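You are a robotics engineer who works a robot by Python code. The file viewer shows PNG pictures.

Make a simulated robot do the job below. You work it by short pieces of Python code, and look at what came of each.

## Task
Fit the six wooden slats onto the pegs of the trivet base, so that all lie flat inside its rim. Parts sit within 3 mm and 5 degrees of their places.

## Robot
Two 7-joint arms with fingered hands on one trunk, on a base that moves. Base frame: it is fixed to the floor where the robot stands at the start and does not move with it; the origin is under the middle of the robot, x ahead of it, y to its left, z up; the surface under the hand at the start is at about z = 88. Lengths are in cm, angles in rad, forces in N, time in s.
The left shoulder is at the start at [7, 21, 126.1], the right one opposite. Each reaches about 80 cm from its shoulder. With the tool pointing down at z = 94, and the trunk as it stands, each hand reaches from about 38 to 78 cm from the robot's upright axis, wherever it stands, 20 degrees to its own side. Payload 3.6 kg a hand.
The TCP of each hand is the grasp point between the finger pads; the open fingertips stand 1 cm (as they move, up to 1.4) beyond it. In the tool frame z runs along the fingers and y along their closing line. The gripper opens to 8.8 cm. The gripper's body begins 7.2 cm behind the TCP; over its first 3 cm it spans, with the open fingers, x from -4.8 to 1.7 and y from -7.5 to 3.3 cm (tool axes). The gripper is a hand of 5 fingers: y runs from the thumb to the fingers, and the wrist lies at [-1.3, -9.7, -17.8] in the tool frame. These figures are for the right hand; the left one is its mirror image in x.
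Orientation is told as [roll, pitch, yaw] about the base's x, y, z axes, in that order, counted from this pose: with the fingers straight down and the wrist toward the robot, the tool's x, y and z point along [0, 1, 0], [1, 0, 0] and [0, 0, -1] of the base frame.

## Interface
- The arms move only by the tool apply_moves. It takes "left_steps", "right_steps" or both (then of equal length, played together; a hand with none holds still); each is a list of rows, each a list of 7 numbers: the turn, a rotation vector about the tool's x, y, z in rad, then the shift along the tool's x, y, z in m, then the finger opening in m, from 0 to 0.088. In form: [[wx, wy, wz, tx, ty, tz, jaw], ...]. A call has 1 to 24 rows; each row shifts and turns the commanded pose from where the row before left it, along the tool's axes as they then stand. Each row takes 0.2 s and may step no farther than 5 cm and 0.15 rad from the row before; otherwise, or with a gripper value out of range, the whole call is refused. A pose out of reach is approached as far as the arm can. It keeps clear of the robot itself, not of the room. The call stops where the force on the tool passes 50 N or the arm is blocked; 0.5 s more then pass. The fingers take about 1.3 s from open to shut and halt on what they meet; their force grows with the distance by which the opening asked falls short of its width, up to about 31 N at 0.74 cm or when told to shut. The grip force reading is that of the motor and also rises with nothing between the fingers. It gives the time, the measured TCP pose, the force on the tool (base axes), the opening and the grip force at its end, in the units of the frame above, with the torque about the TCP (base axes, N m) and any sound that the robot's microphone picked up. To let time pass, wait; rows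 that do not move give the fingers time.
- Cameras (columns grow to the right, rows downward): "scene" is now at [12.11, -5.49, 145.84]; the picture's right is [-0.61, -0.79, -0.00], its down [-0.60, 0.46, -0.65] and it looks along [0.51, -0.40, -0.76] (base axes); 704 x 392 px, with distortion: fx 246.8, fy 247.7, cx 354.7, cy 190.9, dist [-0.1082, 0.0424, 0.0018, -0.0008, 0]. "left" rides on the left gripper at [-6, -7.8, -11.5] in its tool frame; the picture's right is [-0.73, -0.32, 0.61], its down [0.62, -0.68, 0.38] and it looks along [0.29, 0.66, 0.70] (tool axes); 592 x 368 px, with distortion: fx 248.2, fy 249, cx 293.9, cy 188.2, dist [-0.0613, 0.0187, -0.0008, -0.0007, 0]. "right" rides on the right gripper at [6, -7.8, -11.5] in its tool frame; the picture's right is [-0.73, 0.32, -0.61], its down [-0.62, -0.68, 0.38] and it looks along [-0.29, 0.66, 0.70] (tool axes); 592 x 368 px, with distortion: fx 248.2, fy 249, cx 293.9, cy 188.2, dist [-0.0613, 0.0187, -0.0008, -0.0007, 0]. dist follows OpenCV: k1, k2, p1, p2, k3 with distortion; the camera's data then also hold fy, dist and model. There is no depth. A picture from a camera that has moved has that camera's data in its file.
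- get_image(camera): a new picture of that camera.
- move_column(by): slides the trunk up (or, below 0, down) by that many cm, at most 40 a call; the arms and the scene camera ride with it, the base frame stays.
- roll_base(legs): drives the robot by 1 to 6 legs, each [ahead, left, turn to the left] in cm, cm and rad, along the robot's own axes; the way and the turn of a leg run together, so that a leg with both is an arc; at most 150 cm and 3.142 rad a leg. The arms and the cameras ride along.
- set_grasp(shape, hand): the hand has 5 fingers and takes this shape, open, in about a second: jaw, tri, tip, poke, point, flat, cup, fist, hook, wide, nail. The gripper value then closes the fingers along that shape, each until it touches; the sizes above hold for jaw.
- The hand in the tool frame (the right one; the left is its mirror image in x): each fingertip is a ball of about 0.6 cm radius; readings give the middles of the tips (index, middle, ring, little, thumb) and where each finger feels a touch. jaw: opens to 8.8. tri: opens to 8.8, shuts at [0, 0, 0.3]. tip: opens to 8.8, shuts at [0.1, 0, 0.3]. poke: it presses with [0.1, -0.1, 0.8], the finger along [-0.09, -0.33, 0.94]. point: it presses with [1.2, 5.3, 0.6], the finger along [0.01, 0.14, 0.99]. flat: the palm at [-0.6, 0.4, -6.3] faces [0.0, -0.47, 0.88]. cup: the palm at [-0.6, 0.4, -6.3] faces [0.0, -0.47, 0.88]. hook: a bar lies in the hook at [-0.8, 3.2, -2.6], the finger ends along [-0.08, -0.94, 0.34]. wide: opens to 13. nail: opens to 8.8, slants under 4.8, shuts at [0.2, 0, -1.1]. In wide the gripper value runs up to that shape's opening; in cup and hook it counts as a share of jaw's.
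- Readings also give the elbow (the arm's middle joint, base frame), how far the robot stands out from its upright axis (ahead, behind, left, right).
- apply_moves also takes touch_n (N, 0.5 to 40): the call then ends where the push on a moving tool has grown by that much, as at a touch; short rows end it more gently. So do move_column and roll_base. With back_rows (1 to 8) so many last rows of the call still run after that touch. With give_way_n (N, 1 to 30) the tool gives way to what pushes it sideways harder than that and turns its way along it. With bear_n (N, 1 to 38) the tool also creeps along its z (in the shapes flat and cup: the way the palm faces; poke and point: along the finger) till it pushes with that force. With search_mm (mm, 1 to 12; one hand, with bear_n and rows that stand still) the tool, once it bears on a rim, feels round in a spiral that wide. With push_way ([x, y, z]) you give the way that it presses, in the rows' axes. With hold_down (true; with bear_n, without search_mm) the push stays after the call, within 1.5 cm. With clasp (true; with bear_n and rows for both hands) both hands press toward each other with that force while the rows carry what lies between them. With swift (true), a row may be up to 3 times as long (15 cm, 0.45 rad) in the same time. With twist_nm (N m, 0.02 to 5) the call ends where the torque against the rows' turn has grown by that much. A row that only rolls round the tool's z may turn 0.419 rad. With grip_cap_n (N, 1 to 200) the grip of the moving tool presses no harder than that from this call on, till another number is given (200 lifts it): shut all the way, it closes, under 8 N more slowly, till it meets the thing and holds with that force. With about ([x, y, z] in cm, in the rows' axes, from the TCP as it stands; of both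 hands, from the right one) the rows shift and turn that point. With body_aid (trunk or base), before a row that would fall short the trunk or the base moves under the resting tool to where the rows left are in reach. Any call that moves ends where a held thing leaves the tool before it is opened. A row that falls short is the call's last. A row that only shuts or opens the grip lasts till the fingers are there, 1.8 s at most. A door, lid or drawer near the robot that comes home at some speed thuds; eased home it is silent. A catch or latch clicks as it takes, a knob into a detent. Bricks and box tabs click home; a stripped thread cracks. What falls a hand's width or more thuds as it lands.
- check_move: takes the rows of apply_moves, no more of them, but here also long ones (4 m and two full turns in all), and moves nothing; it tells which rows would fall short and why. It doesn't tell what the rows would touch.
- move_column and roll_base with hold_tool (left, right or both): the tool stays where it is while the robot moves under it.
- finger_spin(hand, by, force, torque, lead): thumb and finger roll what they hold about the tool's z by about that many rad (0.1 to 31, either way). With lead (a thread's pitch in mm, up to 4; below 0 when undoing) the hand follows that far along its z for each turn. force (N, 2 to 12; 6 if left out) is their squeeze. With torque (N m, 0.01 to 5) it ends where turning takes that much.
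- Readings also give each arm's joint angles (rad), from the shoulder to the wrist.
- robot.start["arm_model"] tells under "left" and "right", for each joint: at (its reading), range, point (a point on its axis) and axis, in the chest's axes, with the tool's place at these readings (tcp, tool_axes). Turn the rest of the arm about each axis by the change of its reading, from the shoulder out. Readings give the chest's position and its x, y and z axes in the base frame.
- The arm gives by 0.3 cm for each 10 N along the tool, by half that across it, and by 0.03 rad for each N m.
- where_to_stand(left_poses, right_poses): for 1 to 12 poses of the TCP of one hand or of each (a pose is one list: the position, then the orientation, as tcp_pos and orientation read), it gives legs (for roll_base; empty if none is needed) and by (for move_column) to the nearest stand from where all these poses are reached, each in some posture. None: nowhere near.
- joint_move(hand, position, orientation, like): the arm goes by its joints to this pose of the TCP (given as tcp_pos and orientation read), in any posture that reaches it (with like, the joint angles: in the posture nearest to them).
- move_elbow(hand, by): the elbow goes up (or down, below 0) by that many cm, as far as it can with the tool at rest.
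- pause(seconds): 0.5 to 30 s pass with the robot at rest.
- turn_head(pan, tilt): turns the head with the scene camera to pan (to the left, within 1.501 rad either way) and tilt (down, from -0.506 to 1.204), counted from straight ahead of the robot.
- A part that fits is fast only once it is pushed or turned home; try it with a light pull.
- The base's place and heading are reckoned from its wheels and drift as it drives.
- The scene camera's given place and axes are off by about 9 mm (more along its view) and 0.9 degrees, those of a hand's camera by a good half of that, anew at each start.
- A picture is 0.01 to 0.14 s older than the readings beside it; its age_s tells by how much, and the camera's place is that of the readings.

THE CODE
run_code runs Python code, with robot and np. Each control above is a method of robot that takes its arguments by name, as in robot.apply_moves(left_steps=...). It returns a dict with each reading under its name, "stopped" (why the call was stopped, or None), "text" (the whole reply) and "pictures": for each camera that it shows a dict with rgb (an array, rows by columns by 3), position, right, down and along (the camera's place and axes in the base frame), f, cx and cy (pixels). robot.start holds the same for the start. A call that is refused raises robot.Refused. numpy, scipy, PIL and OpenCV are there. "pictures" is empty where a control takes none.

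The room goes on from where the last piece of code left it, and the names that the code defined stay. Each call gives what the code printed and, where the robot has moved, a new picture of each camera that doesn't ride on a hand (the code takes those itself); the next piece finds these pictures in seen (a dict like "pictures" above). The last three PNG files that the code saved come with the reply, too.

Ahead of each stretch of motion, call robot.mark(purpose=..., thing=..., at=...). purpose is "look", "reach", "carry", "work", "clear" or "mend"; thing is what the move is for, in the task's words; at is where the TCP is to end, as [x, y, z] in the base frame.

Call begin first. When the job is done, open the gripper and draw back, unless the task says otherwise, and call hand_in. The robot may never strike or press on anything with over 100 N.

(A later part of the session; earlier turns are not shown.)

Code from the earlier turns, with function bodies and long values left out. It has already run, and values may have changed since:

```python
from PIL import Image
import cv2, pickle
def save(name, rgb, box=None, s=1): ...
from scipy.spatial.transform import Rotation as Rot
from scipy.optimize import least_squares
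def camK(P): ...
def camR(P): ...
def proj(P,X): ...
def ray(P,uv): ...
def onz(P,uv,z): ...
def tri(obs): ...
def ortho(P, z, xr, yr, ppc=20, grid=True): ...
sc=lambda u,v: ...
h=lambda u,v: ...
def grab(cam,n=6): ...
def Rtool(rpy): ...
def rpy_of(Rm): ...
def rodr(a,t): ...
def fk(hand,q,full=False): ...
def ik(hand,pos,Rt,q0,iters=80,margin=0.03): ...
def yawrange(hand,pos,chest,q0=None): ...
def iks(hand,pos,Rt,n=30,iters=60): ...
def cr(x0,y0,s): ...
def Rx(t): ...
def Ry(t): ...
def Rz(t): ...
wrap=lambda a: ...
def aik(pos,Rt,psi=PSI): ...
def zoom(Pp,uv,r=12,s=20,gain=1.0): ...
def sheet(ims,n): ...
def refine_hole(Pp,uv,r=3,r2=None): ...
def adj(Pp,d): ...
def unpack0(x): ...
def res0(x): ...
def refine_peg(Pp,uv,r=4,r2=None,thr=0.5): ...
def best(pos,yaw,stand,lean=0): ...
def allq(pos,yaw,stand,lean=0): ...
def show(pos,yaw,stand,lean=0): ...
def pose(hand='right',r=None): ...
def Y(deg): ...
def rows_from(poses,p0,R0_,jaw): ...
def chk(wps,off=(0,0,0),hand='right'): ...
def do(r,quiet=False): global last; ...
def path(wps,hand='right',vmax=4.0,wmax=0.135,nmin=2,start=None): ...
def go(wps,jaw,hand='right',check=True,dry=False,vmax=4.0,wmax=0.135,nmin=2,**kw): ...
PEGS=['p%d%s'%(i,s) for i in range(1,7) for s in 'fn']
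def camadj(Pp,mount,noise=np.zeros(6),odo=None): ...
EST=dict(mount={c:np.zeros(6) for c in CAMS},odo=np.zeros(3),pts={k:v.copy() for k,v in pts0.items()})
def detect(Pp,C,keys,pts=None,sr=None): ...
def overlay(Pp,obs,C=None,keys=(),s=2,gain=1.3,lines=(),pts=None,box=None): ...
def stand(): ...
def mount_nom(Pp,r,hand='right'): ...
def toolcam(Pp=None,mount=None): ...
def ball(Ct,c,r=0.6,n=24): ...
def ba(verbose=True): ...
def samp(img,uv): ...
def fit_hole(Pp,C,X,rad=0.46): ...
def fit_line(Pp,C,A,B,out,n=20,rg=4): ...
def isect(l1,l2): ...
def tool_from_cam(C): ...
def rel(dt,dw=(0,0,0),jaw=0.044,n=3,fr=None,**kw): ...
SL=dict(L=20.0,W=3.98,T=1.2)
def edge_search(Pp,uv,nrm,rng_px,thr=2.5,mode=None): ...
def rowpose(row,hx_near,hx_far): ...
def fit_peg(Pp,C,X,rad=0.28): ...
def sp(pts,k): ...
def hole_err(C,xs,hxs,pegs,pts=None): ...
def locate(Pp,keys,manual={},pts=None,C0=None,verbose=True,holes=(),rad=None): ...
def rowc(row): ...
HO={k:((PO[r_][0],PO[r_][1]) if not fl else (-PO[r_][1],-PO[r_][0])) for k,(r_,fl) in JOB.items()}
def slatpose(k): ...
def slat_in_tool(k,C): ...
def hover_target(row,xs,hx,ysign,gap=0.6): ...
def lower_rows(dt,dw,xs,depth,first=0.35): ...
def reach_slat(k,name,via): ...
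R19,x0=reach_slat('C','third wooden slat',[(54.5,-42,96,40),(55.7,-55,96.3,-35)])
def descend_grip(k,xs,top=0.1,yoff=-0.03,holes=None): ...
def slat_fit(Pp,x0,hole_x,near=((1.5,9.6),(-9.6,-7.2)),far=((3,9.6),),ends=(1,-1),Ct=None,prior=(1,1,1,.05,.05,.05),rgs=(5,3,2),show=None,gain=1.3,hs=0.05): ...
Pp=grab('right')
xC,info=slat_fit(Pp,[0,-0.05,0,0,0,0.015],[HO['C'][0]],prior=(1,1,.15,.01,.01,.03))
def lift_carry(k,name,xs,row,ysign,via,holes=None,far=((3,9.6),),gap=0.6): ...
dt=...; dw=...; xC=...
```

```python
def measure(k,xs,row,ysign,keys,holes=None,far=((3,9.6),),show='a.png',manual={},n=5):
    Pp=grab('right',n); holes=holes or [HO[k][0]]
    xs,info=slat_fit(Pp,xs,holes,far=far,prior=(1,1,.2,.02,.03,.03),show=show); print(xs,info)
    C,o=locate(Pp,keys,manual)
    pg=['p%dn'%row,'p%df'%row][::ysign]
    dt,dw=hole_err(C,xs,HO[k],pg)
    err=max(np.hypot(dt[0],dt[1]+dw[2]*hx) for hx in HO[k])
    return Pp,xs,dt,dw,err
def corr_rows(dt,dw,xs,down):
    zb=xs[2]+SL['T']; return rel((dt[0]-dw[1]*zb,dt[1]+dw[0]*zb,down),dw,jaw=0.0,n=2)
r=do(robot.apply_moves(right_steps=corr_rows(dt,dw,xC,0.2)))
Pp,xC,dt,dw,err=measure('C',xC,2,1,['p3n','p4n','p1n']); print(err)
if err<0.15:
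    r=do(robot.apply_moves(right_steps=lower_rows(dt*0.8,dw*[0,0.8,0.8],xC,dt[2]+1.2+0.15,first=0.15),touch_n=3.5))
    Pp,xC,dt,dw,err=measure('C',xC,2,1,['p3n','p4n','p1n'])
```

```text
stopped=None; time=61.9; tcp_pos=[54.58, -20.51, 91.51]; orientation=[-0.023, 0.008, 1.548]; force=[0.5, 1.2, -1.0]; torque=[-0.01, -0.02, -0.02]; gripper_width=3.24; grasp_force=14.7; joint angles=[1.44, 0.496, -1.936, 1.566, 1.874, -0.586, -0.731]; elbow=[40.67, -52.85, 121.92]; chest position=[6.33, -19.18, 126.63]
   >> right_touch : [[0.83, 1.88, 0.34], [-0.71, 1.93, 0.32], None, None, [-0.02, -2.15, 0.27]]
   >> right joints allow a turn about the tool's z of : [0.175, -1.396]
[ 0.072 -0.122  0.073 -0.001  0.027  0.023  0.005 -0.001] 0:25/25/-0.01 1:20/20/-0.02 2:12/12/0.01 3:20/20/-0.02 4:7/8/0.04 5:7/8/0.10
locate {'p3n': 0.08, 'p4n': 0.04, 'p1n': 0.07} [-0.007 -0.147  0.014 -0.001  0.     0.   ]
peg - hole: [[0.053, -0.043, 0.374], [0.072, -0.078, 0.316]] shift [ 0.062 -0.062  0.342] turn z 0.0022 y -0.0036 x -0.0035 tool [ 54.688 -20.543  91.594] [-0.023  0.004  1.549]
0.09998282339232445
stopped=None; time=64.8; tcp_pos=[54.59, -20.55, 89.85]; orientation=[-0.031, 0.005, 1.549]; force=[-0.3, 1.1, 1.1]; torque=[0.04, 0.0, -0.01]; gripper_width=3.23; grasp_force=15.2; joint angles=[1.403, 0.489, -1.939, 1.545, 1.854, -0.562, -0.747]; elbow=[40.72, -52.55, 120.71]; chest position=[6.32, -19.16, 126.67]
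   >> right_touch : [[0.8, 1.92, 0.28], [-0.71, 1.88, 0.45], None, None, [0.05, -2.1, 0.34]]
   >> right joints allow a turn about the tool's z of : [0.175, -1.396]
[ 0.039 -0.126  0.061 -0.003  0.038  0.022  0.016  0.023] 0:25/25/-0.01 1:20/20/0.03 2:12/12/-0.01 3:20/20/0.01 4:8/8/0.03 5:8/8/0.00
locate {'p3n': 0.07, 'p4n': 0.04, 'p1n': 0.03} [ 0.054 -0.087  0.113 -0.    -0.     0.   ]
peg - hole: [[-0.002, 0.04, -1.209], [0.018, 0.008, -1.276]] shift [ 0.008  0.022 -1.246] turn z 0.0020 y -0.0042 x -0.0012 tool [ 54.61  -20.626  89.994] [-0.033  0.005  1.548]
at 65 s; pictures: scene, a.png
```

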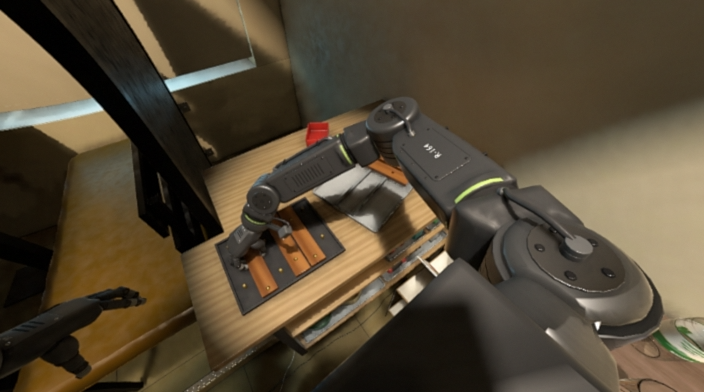

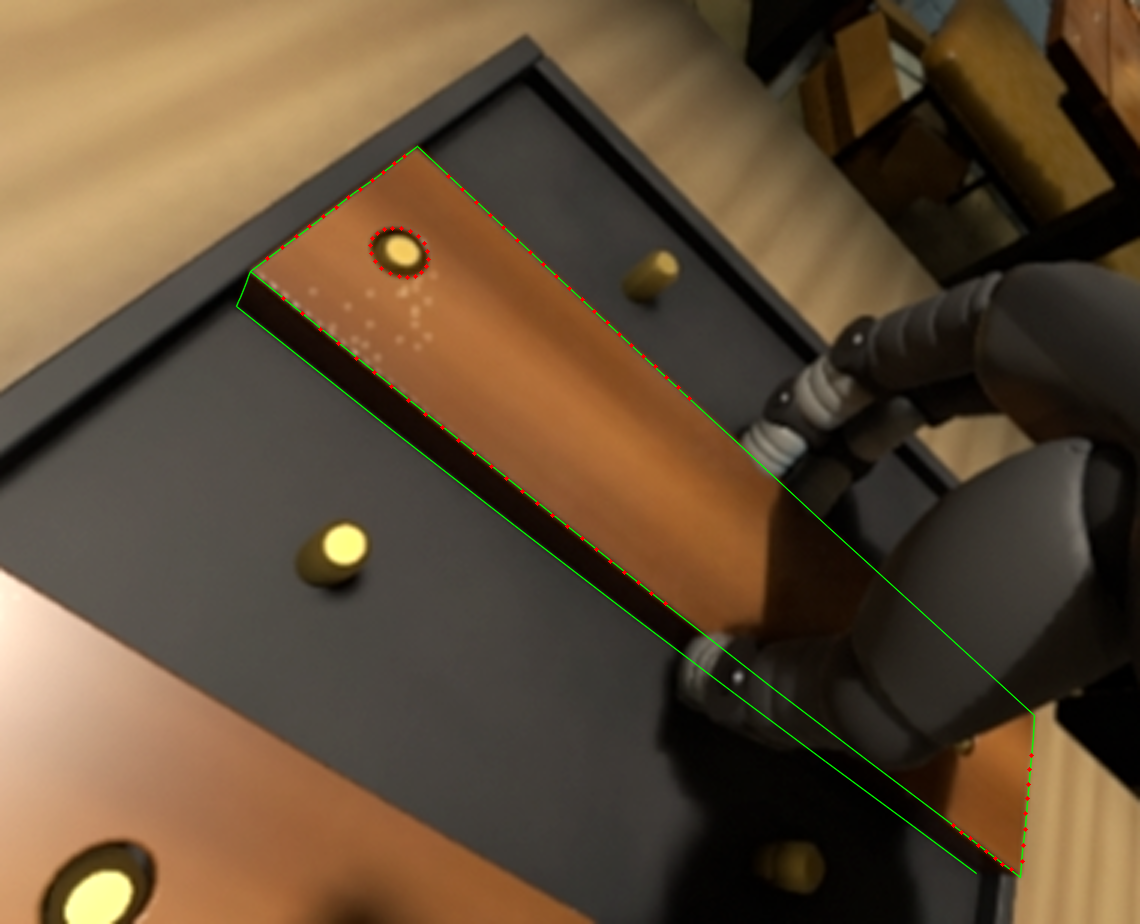

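```python
def release(name,up=2.2):
    p,_=pose()
    robot.mark(purpose='clear',thing=name,at=[float(p[0]),float(p[1]),float(p[2]+up)])
    return do(robot.apply_moves(right_steps=[[0,0,0,0,0,0,0.043]]+rel((0,0,-up),jaw=0.043,fr=[0.7,1,0.8])))
release('third wooden slat',2.6)
R21,x0=reach_slat('D','fourth wooden slat',[(54.5,-34,96,45),(56.5,-56,96.3,-35)])
xD,info=slat_fit(R21,x0,[HO['D'][0]],near=((2,9.6),(-9.6,-6.5)),prior=(1,1,.15,.004,.004,.03),rgs=(7,4,2),show='a.png',gain=1.8,hs=0.02); print(xD,info)
cD,_=slatpose('D'); cF,_=slatpose('F')
for row in (6,3):
    t=hover_target(row,np.array([0,0,.1,0,0,0,0,0]),HO['D' if row==6 else 'F'],-1); print(t)
    print(chk([(cD,-76),(cD+[0,0,3],-76),((56,-55,94.5),-82),((t[0],t[1]-0.6,93.6),-91),(t[:3],t[3]),((t[0],t[1],90.7),t[3])])['text'].split('\n')[0])
```

```text
stopped=None; time=66.8; tcp_pos=[54.38, -20.4, 92.42]; orientation=[-0.031, 0.005, 1.549]; force=[0.0, -0.2, -0.4]; torque=[-0.02, 0.04, -0.01]; gripper_width=4.36; grasp_force=0.0; joint angles=[1.456, 0.504, -1.943, 1.592, 1.857, -0.581, -0.707]; elbow=[40.59, -52.73, 122.96]; chest position=[6.39, -19.26, 126.92]
   >> right joints allow a turn about the tool's z of : [0.175, -1.396]
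stopped=None; time=72.6; tcp_pos=[58.0, -66.9, 93.85]; orientation=[-0.003, -0.006, -1.335]; force=[0.5, 0.6, -0.3]; torque=[0.01, 0.02, 0.01]; gripper_width=4.36; grasp_force=0.1; joint angles=[1.494, 1.1, -1.936, 1.539, 0.895, -1.351, 1.998]; elbow=[28.82, -66.42, 124.15]; chest position=[6.27, -19.32, 126.2]
   >> right joints allow a turn about the tool's z of : [0.873, -1.222]
model [ 0.151 -0.158  2.951  0.007  0.002 -0.002]
[ 0.173  0.243  2.986  0.006  0.004 -0.03  -0.007  0.   ] 0:10/24/-0.22 1:14/20/-0.05 2:10/12/-0.03 3:16/20/0.02 4:2/8/0.52 5:9/10/0.13
(np.float64(53.7023957586359), np.float64(-38.201742014761074), np.float64(91.87821105313658), np.float64(-92.68593250811888), np.float64(0.0), np.float64(0.0))
every row is in reach
(np.float64(54.332565266404515), np.float64(-25.095047499047745), np.float64(91.87821105313658), np.float64(-92.8062641005259), np.float64(0.0), np.float64(0.0))
every row is in reach
at 73 s; pictures: scene, a.png
```

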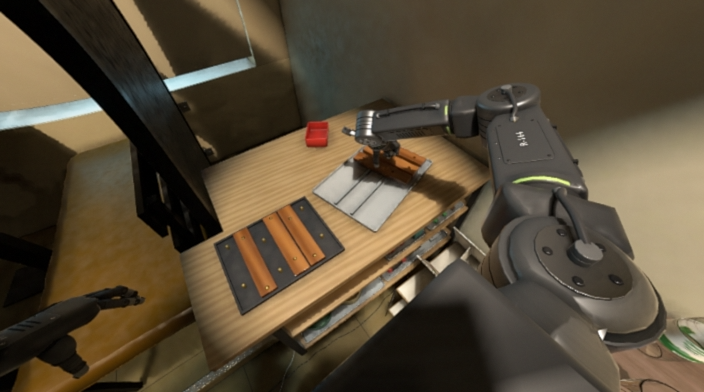

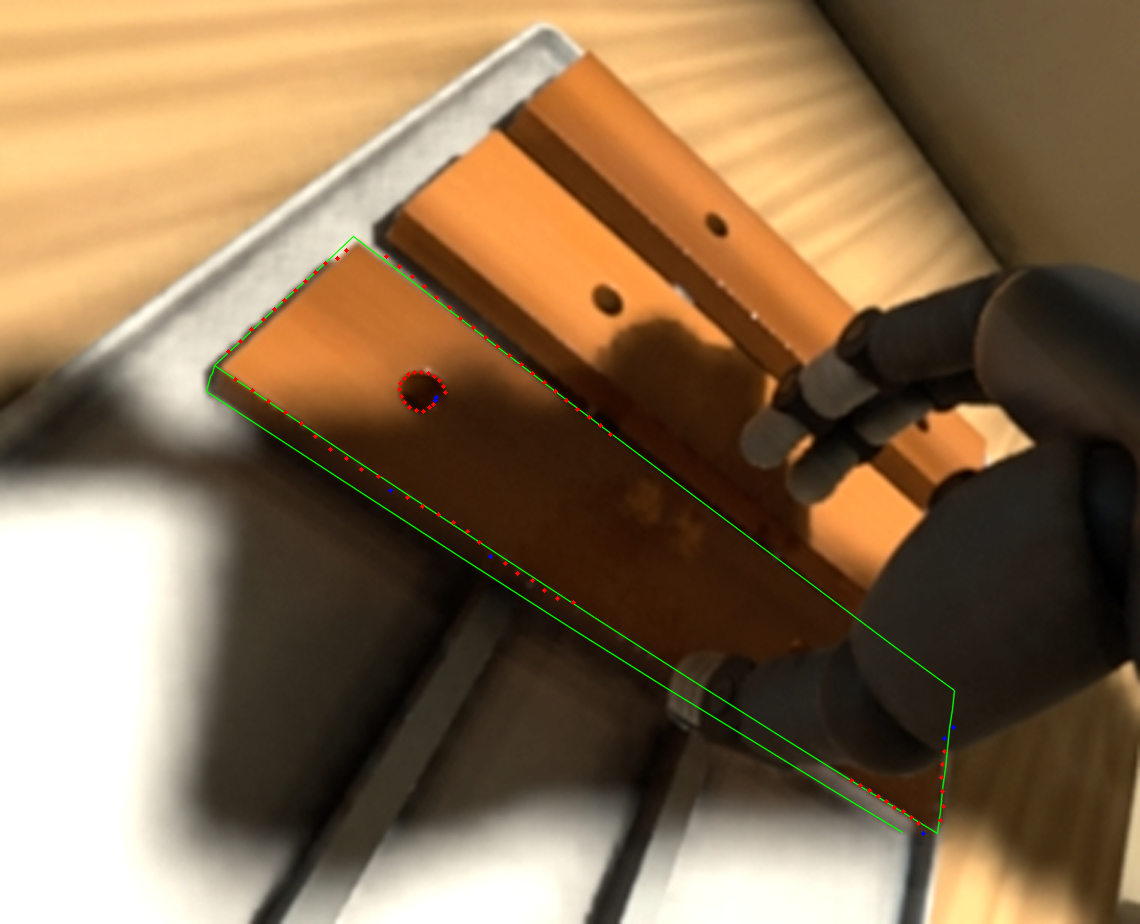

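```python
r,xD=descend_grip('D',xD,top=0.1,yoff=0.12)
```

```text
stopped=None; time=74.4; tcp_pos=[58.17, -66.87, 90.93]; orientation=[-0.004, -0.005, -1.308]; force=[0.3, 0.5, 1.6]; torque=[-0.06, 0.02, -0.01]; gripper_width=4.3; grasp_force=0.1; joint angles=[1.424, 1.061, -1.939, 1.477, 0.867, -1.276, 2.011]; elbow=[29.98, -65.74, 122.68]; chest position=[6.25, -19.29, 126.21]
   >> right_touch : [None, [-0.69, 3.59, 0.09], None, None, None]
   >> right joints allow a turn about the tool's z of : [0.873, -1.222]
[-0.169  0.147  0.088 -0.001  0.005  0.003  0.019  0.009] 0:14/25/-0.08 1:16/20/-0.15 2:8/12/0.01 3:20/20/0.01 4:7/8/0.09 5:6/8/0.09
stopped=None; time=75.6; tcp_pos=[58.16, -66.91, 90.88]; orientation=[-0.004, -0.003, -1.308]; force=[-0.1, 1.3, -0.1]; torque=[-0.04, 0.01, 0.01]; gripper_width=3.26; grasp_force=15.1; joint angles=[1.424, 1.063, -1.939, 1.477, 0.867, -1.274, 2.011]; elbow=[29.55, -65.69, 122.54]; chest position=[6.27, -19.32, 126.2]
   >> left_mean force : [-0.05, -0.23, 0.14]
   >> right_mean force : [0.19, -0.02, 0.45]
   >> right_touch : [[0.7, 1.86, 0.34], [-0.82, 1.96, 0.2], None, None, [0.02, -2.09, 0.24]]
   >> right joints allow a turn about the tool's z of : [0.873, -1.222]
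[[0.68, 2.32, 0.28], [-0.77, 2.31, 0.3], [-2.09, -0.61, -4.97], [-2.98, -0.75, -5.45], [-0.04, -2.38, 0.29]]
[-0.215 -0.051  0.027 -0.008  0.009  0.015  0.043  0.009] 0:12/25/0.01 1:6/20/-1.17 2:8/12/0.02 3:19/20/0.03 4:7/8/0.03 5:4/8/0.14
at 76 s; pictures: scene, a.png
```

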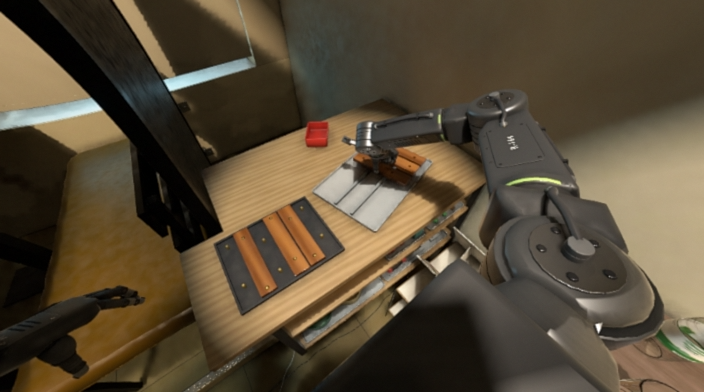

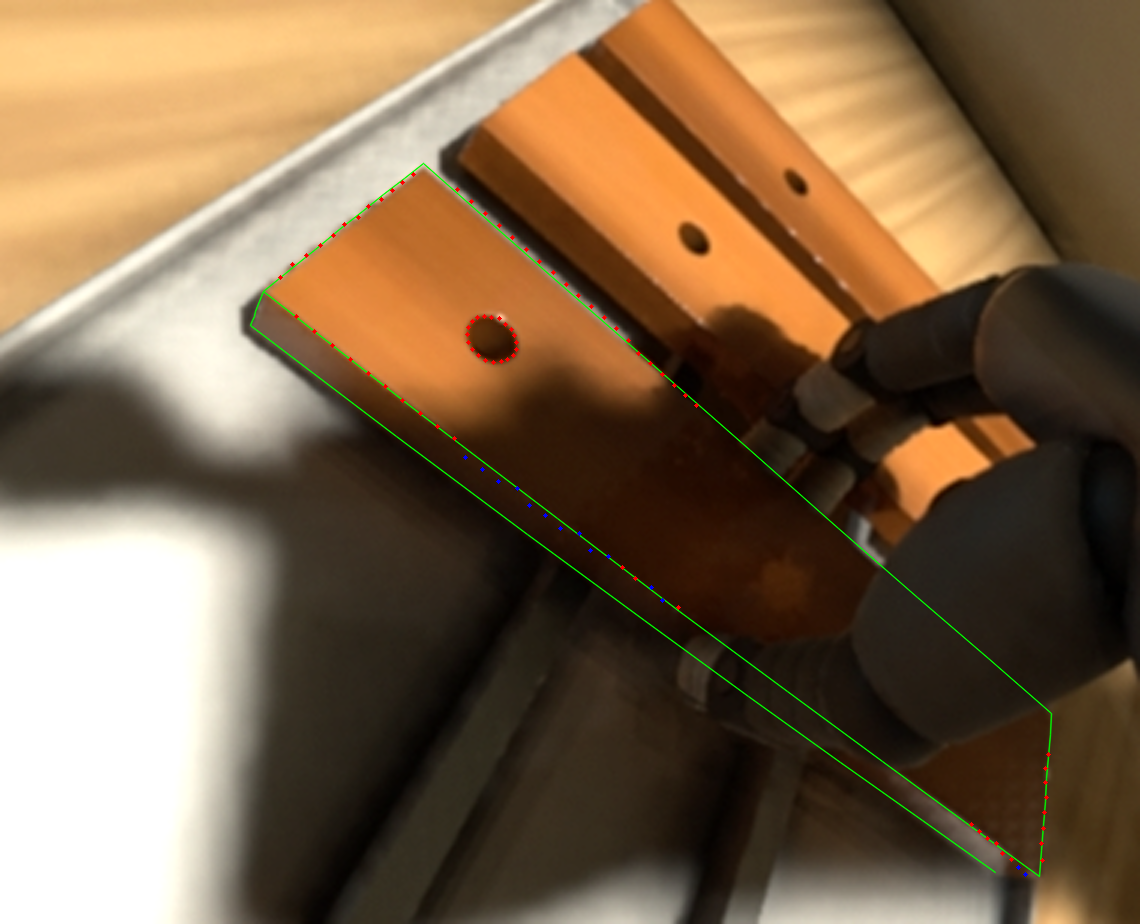

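```python
R22,xD=lift_carry('D','fourth wooden slat onto the pegs of row 6',xD,6,-1,[(57,-60,94.6,-79),(54.5,-45,94.5,-88)],gap=0.7)
if R22 is not None:
    C22,o22=locate(R22,['p5f','p4f','p5n','p4n'])
    Image.fromarray(overlay(R22,o22,C22,PEGS,2)).save('b.png')
    dt,dw=hole_err(C22,xD,HO['D'],['p6f','p6n'])
    L22=grab('left'); save('c.png',L22['rgb'],(290,0,460,110),7)
```

```text
stopped=None; time=76.8; tcp_pos=[58.05, -66.92, 93.08]; orientation=[-0.004, -0.003, -1.308]; force=[0.4, 0.2, -1.2]; torque=[-0.01, 0.03, 0.03]; gripper_width=3.26; grasp_force=15.3; joint angles=[1.499, 1.089, -1.967, 1.522, 0.894, -1.311, 1.991]; elbow=[29.11, -66.44, 123.87]; chest position=[6.25, -19.26, 126.23]
   >> right_touch : [[0.74, 1.93, 0.31], [-0.73, 1.85, 0.26], None, None, [0.01, -2.07, 0.27]]
   >> right joints allow a turn about the tool's z of : [0.873, -1.222]
[-0.129 -0.145  0.085  0.011 -0.005  0.024 -0.032  0.008] 0:8/25/-0.30 1:15/20/0.29 2:7/12/0.07 3:20/20/0.13 4:3/8/0.06 5:1/8/-0.13
(np.float64(53.859107298652155), np.float64(-38.35024642448665), np.float64(91.9652410548338), np.float64(-91.29721806838631), np.float64(0.2690300751285336), np.float64(-0.6442905943422533))
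stopped=None; time=79.9; tcp_pos=[53.84, -38.35, 91.83]; orientation=[0.006, -0.011, -1.587]; force=[0.2, 0.3, -1.2]; torque=[0.02, 0.01, -0.03]; gripper_width=3.18; grasp_force=15.1; joint angles=[1.81, 0.243, -2.478, 1.677, 1.585, -1.353, 2.922]; elbow=[42.72, -46.16, 131.08]; chest position=[6.22, -19.25, 126.03]
   >> right_touch : [[0.7, 1.91, 0.27], [-0.73, 1.97, 0.3], None, None, [0.02, -2.06, 0.38]]
   >> right joints allow a turn about the tool's z of : [0.349, -2.269]
[-0.173 -0.052  0.072  0.004  0.001  0.004  0.03   0.016] 0:25/25/-0.01 1:9/20/-0.05 2:11/12/0.03 3:20/20/0.05 4:8/8/-0.03 5:8/8/0.01
Traceback (most recent call last):
  File "code48", line 4, in <module>
    C22,o22=locate(R22,['p5f','p4f','p5n','p4n'])
            ~~~~~~^^^^^^^^^^^^^^^^^^^^^^^^^^^^^^^
  File "code31", line 19, in locate
    s=least_squares(rs,nz,loss='soft_l1',f_scale=2); nz=s.x; C=camadj(Pp,EST['mount']['right'],nz)
  File "code31", line 18, in rs
    Cc=camadj(Pp,EST['mount']['right'],n); return np.r_[((proj(Cc,[pts[k] for k in ks])-np.array([o[k] for k in ks]))/0.25).ravel(),n/np.r_[[.1]*3,[.002]*3]]
                                                          ~~~~^^^^^^^^^^^^^^^^^^^^^^^^^
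  File "code2", line 10, in proj
    Xc=(X-np.asarray(P['position']))@camR(P).T
        ~^~~~~~~~~~~~~~~~~~~~~~~~~~
ValueError: operands could not be broadcast together with shapes (1,0) (3,)
at 80 s; pictures: scene, a.png
```

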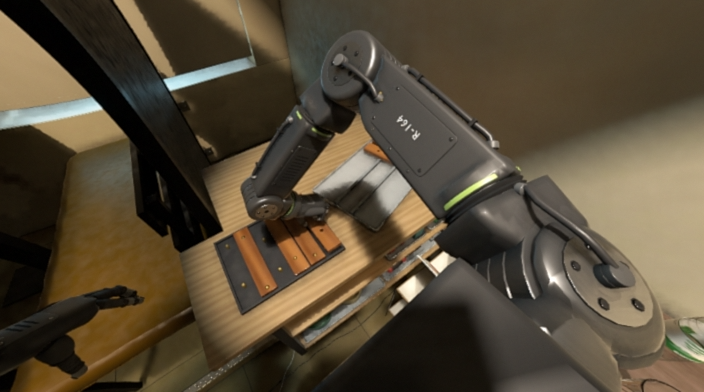

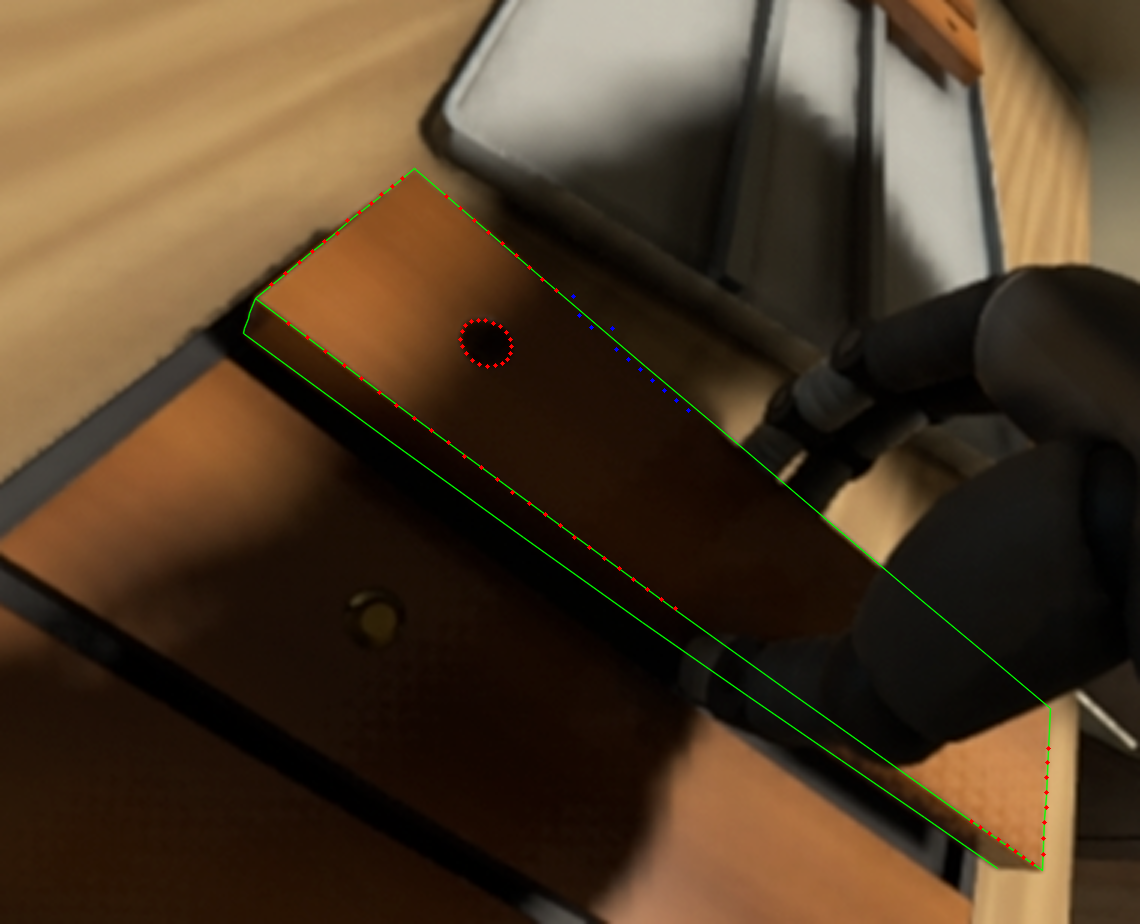

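```python
def grabf(cam,n=16,gamma=0.55):
    Ps=[robot.get_image(camera=cam)['pictures'][cam] for _ in range(n)]
    Q=dict(Ps[-1]); m=np.mean([p['rgb'].astype(float) for p in Ps],0)
    Q['rgb']=np.clip(255*(m/255)**gamma+.5,0,255).astype(np.uint8); return Q
R22b=grabf('right')
C=camadj(R22b,EST['mount']['right'])
Image.fromarray(overlay(R22b,{},C,PEGS,2,1.3)).save('b.png')
for k in ('p5f','p4f','p5n','p4n'): print(k,proj(C,EST['pts'][k]),fit_peg(R22b,C,EST['pts'][k]))
Image.fromarray(sheet([zoom(R22b,proj(C,EST['pts'][k])[0].clip(0,[591,367]),20,12,2) for k in ('p5f','p4f')],2)).save('a.png')
L22=grabf('left',8,0.7); save('c.png',L22['rgb'],(290,0,460,110),7)
```

```text
p5f [[172.816 265.444]] (array([175.901, 266.547]), np.float64(0.27630802612586836), np.float64(0.004040797452245309), np.int64(24))
p4f [[  6.972 319.059]] None
p5n [[351.083 381.375]] None
p4n [[307.532 463.083]] None
at 80 s; pictures: b.png, a.png, c.png
```

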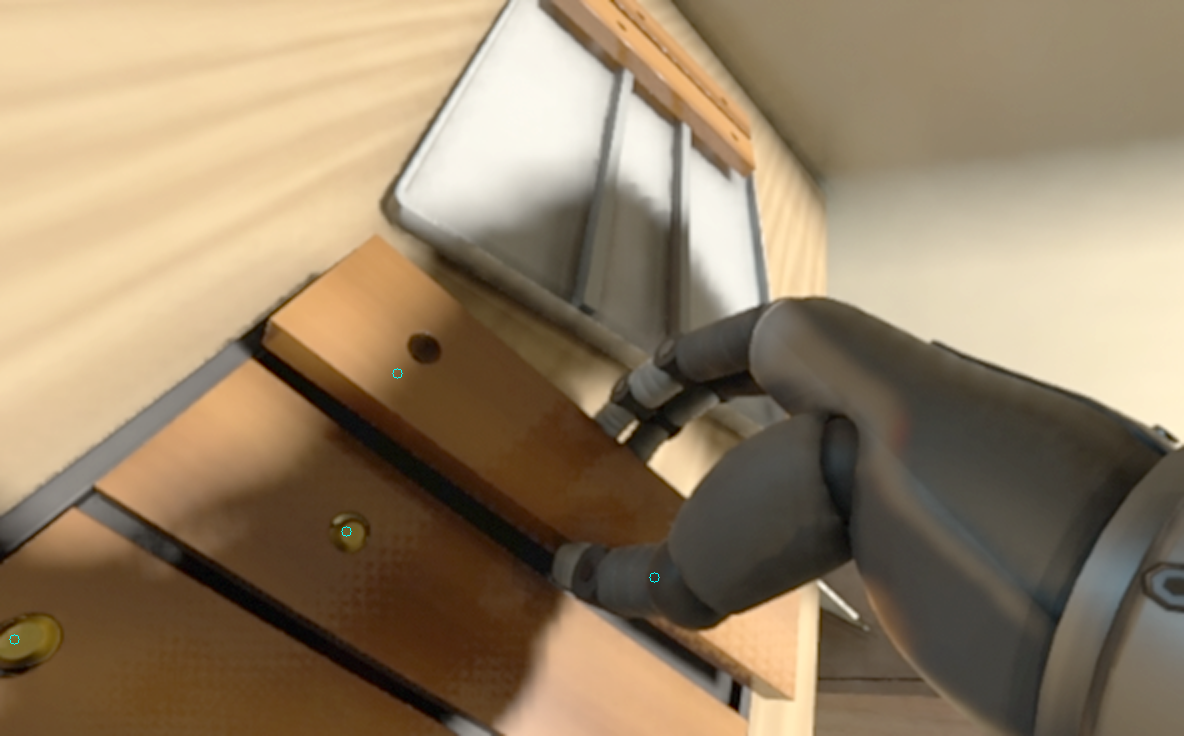

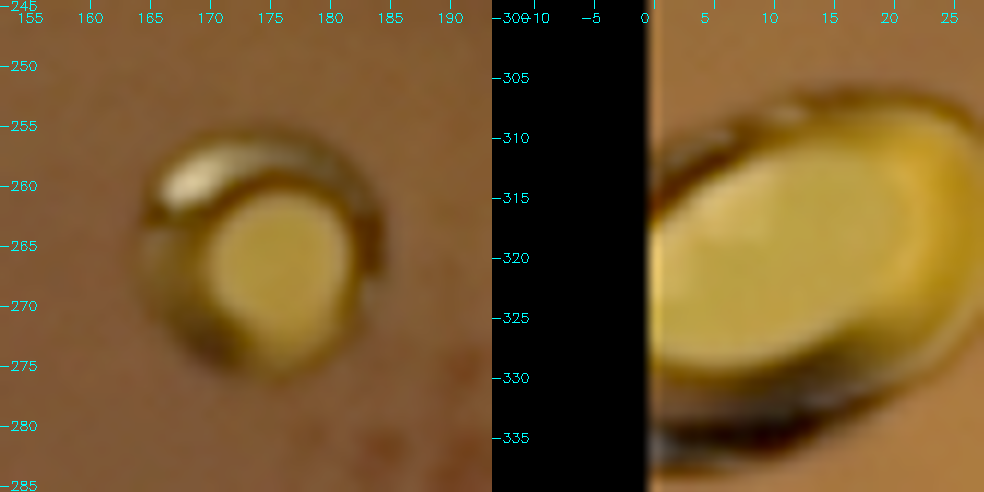

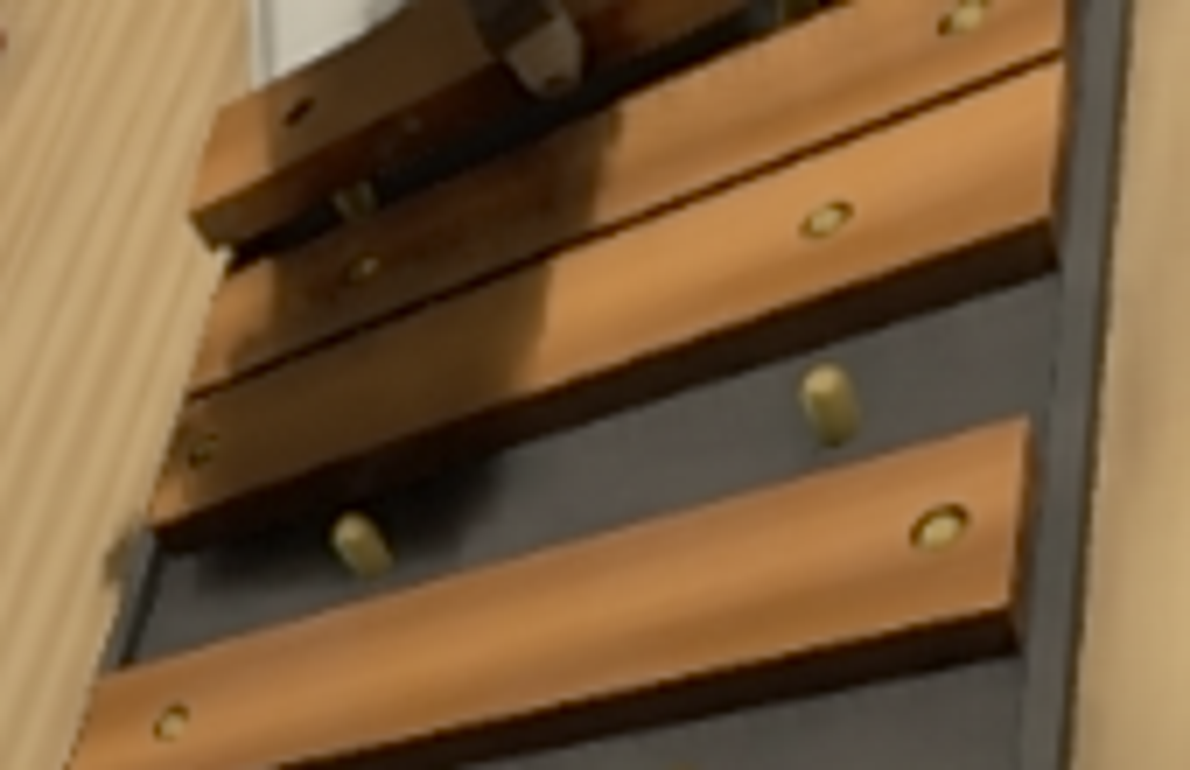

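```python
def locate2(Pp,init,pts=None,rad=0.265,extra=()):
    """camera pose from the outlines of peg tops; init: rough pixel centres"""
    pts=pts or EST['pts']; ks=list(init); nz=np.zeros(6); pr=np.r_[[.12]*3,[.002]*3]
    s=least_squares(lambda n:np.r_[((proj(camadj(Pp,EST['mount']['right'],n),[pts[k] for k in ks])-np.array([init[k] for k in ks]))/0.5).ravel(),n/pr],nz); nz=s.x
    ks=ks+list(extra)
    t=np.linspace(0,2*np.pi,24,endpoint=False); dirs=np.tile(np.c_[np.cos(t),np.sin(t),0*t],(len(ks),1)); cen=np.repeat([pts[k] for k in ks],24,0)
    x=np.r_[nz,rad]
    for rg in (2,1.5,1.2):
        C=camadj(Pp,EST['mount']['right'],x[:6]); P3=cen+x[6]*dirs; uv=proj(C,P3); tg=proj(C,P3+0.01*np.cross([0,0,1],dirs))-uv; n=np.c_[tg[:,1],-tg[:,0]]; n/=np.linalg.norm(n,axis=1,keepdims=True)
        n*=-np.sign(np.sum(n*(proj(C,cen)-uv),1))[:,None]
        e,ok=edge_search(Pp,uv,n,rg,1.5,'dark')
        def rs(x): return np.r_[(np.sum((proj(camadj(Pp,EST['mount']['right'],x[:6]),cen+x[6]*dirs)-e)*n,1)/0.7)[ok],x[:6]/pr,(x[6]-rad)/0.015]
        def loss(z):
            rho=np.array([np.log1p(z*3)/3,1/(1+3*z),-3/(1+3*z)**2]); rho[:,-7:]=[z[-7:],np.ones(7),np.zeros(7)]; return rho
        s=least_squares(rs,x,loss=loss); x=s.x
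    print('locate2',x,{k:int(ok[24*i:24*i+24].sum()) for i,k in enumerate(ks)},np.median(np.abs(s.fun[:-7]))*0.7)
    return camadj(Pp,EST['mount']['right'],x[:6])
C22=locate2(R22b,{'p5f':(175.8,266.2),'p4f':(9.5,319.7)})
xD,info=slat_fit(R22b,xD,[HO['D'][0]],prior=(1,1,.3,.02,.03,.03),show='a.png',gain=1.2); print(xD,info)
dt,dw=hole_err(C22,xD,HO['D'],['p6f','p6n'])
# the neighbour (row 5) seen in the same picture, as a cross-check
pn,pf,d=rowc(5); w=np.cross([0,0,1],d); c5=(pn+pf)/2+d*(HO['B'][0]+HO['B'][1])/2
bx=[c5+10*d+1.99*w,c5+10*d-1.99*w,c5-10*d-1.99*w,c5-10*d+1.99*w,c5+10*d+1.99*w]
Image.fromarray(overlay(R22b,{},C22,['p5f','p4f','p6f'],3,1.2,[bx],box=(0,100,420,368))).save('b.png')
```

```text
locate2 [ 0.127  0.035 -0.027  0.    -0.     0.002  0.274] {'p5f': 24, 'p4f': 17} 0.14884496873975855
[-0.202 -0.167 -0.054  0.008  0.016 -0.007  0.042 -0.042] 0:23/25/-0.05 1:18/20/0.07 2:8/12/0.03 3:19/20/-0.03 4:8/8/-0.01 5:6/8/-0.16
peg - hole: [[-0.054, 0.276, 0.911], [-0.041, -0.178, 0.676]] shift [-0.048 -0.007  0.765] turn z 0.0407 y -0.0211 x 0.0050 tool [ 53.883 -38.373  91.891] [ 0.005 -0.013 -1.584]
at 80 s; pictures: a.png, b.png
```

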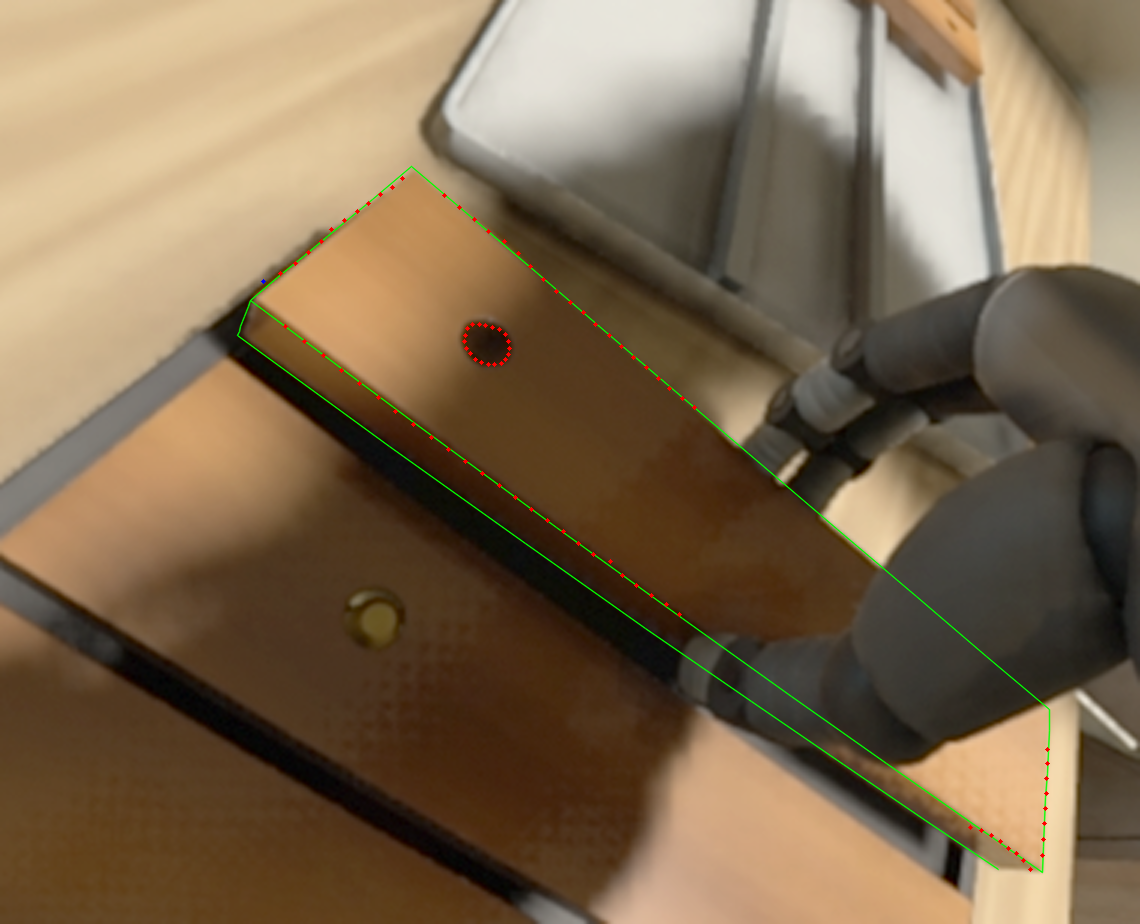

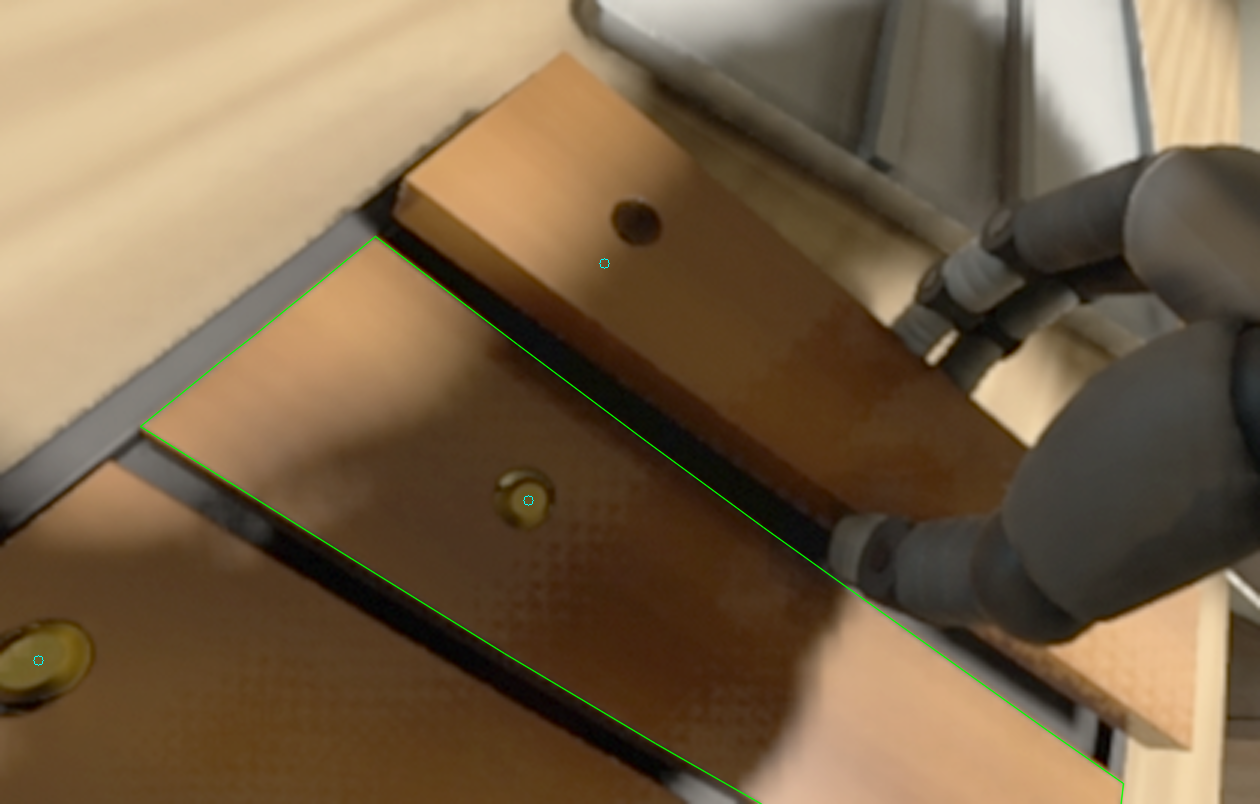

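```python
def grab2(cam,n=14,gamma=0.6):
    Ps=[robot.get_image(camera=cam)['pictures'][cam] for _ in range(n)]
    Q=dict(Ps[-1]); Q2=dict(Q); m=np.mean([p['rgb'].astype(float) for p in Ps],0)
    Q['rgb']=np.clip(m+.5,0,255).astype(np.uint8); Q2['rgb']=np.clip(255*(m/255)**gamma+.5,0,255).astype(np.uint8); return Q,Q2
Pa,Pb=grab2('right')
xD,info=slat_fit(Pa,[-0.173,-0.052,0.072,0.004,0.001,0.004],[HO['D'][0]],prior=(1,1,.1,.02,.03,.03),rgs=(3,2,2)); print(xD,info)
dt,dw=hole_err(C22,xD,HO['D'],['p6f','p6n'])
nz_prev=np.r_[C22['position']-camadj(R22b,EST['mount']['right'])['position'],0,0,0]
r=do(robot.apply_moves(right_steps=corr_rows(dt,dw,xD,dt[2]-0.3)))
def measure2(k,xs,row,ysign,keys,extra=(),holes=None,far=((3,9.6),),near=((1.5,9.6),(-9.6,-7.2))):
    Pa,Pb=grab2('right'); holes=holes or [HO[k][0]]
    xs,info=slat_fit(Pa,xs,holes,far=far,near=near,prior=(1,1,.1,.02,.03,.03),rgs=(4,2,2)); print(xs,info)
    C=camadj(Pb,EST['mount']['right']); init={}
    for kk in keys:
        best_=None
        for dx in (-.15,0,.15):
            for dy in (-.15,0,.15):
                f=fit_peg(Pb,C,EST['pts'][kk]+[dx,dy,0])
                if f is not None and abs(f[1]-0.27)<0.04 and (best_ is None or f[2]/f[3]<best_[2]/best_[3]): best_=f
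        if best_ is not None: init[kk]=best_[0]
    print(init)
    C=locate2(Pb,init,extra=extra)
    pg=['p%dn'%row,'p%df'%row][::ysign]
    dt,dw=hole_err(C,xs,HO[k],pg)
    err=max(np.hypot(dt[0],dt[1]+dw[2]*hx) for hx in HO[k])
    pt,Rt_=tool_from_cam(C); Rm=Rot.from_rotvec(xs[3:6]).as_matrix(); W=SL['W']
    box=(np.array([[10,-W/2,0],[10,W/2,0],[-10,W/2,0],[-10,-W/2,0],[10,-W/2,0]])@Rm.T+xs[:3])@Rt_.T+pt
    Image.fromarray(overlay(Pb,{},C,PEGS,3,1.1,[box],box=(0,40,430,368))).save('a.png')
    return (Pa,Pb,C),xs,dt,dw,err
M,xD,dt,dw,err=measure2('D',xD,6,-1,['p5f'],['p4f']); print(err)
```

```text
[-0.172 -0.05   0.074  0.004  0.     0.004  0.029  0.017] 0:25/25/0.01 1:9/20/-0.03 2:11/12/0.02 3:20/20/0.06 4:8/8/-0.04 5:8/8/0.00
peg - hole: [[-0.055, 0.077, 0.679], [-0.04, -0.256, 0.614]] shift [-0.048 -0.131  0.638] turn z 0.0299 y -0.0058 x 0.0090 tool [ 53.883 -38.373  91.891] [ 0.005 -0.013 -1.584]
stopped=None; time=80.6; tcp_pos=[53.91, -38.15, 91.57]; orientation=[-0.002, 0.002, -1.615]; force=[0.7, 1.1, -0.7]; torque=[0.0, 0.01, -0.03]; gripper_width=3.18; grasp_force=15.1; joint angles=[1.801, 0.234, -2.487, 1.655, 1.613, -1.335, 2.922]; elbow=[42.65, -46.03, 130.87]; chest position=[6.34, -19.32, 126.39]
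   >> right_touch : [[0.67, 1.87, 0.29], [-0.69, 1.94, 0.28], None, None, [0.02, -2.15, 0.25]]
   >> right joints allow a turn about the tool's z of : [0.349, -2.269]
[-0.163 -0.045  0.078  0.003 -0.001  0.005  0.031  0.021] 0:25/25/-0.00 1:7/20/-0.16 2:12/12/-0.01 3:20/20/0.02 4:8/8/-0.03 5:8/8/-0.02
{'p5f': array([178.972, 267.185])}
locate2 [ 0.007  0.038 -0.045  0.     0.     0.002  0.272] {'p5f': 24, 'p4f': 19} 0.21679943198082458
peg - hole: [[-0.05, -0.011, 0.324], [-0.041, -0.03, 0.331]] shift [-0.045 -0.023  0.328] turn z 0.0018 y 0.0006 x -0.0002 tool [ 53.878 -38.277  91.585] [ 0.    -0.003 -1.611]
0.054405083054542815
at 81 s; pictures: scene, a.png
```

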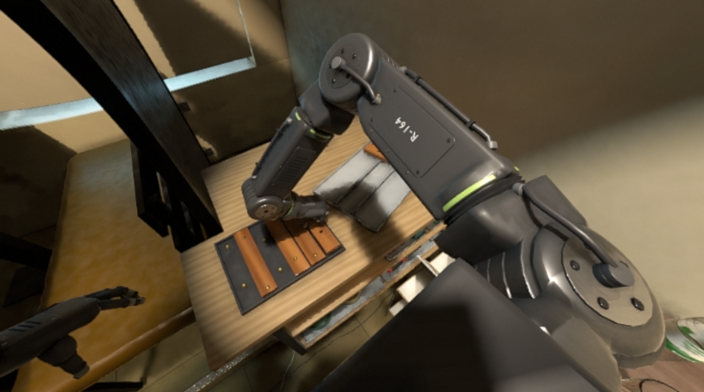

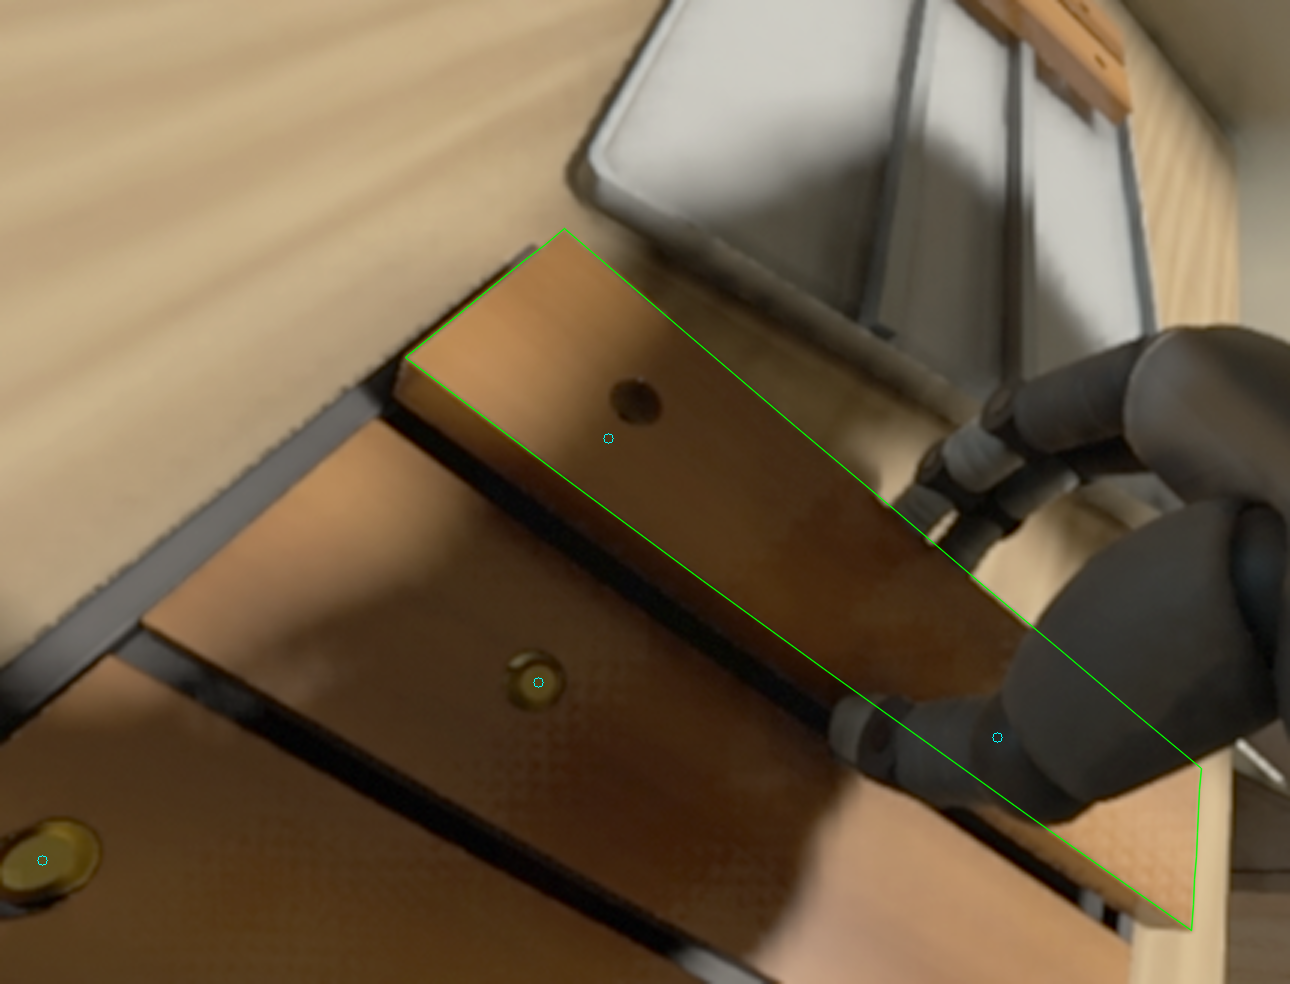

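```python
r=do(robot.apply_moves(right_steps=lower_rows(dt*0.8,dw*0,xD,0.9,first=0.2),touch_n=3))
M,xD,dt,dw,err=measure2('D',xD,6,-1,['p5f'],['p4f']); print(err)
L23=grabf('left',8,0.7); save('c.png',L23['rgb'],(290,0,460,110),7)
```

```text
stopped=stopped in row 6 (right hand): the force on the tool changed by as much as was asked; the commanded pose now lies on the row's line, as far along as the tool got; time=82.5; tcp_pos=[53.83, -38.25, 90.87]; orientation=[-0.002, 0.002, -1.615]; force=[0.9, 0.2, 0.6]; torque=[-0.02, -0.02, 0.0]; gripper_width=3.2; grasp_force=14.6; joint angles=[1.784, 0.232, -2.489, 1.642, 1.604, -1.33, 2.925]; elbow=[42.97, -45.91, 130.56]; chest position=[6.36, -19.33, 126.38]
   >> right_touch : [[0.69, 2.0, 0.23], [-0.65, 1.91, 0.3], None, None, [0.03, -2.06, 0.31]]
   >> right joints allow a turn about the tool's z of : [0.349, -2.269]
   >> stopped in row 6 (right hand) : the force on the tool changed by as much as was asked; the commanded pose now lies on the row's line, as far along as the tool got
[-0.181 -0.055  0.068  0.008  0.002  0.003  0.039  0.017] 0:25/25/-0.03 1:6/20/-0.06 2:12/12/-0.00 3:20/20/0.02 4:7/8/-0.08 5:8/8/-0.12
{'p5f': array([182.73, 265.6 ])}
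locate2 [ 0.149  0.063  0.009  0.    -0.     0.002  0.268] {'p5f': 24, 'p4f': 15} 0.1791303728005004
peg - hole: [[-0.048, -0.008, -0.279], [-0.039, -0.022, -0.294]] shift [-0.043 -0.017 -0.288] turn z 0.0013 y -0.0014 x -0.0066 tool [ 53.883 -38.289  90.958] [-0.001 -0.002 -1.613]
0.048461197710737015
at 83 s; pictures: scene, a.png, c.png
```

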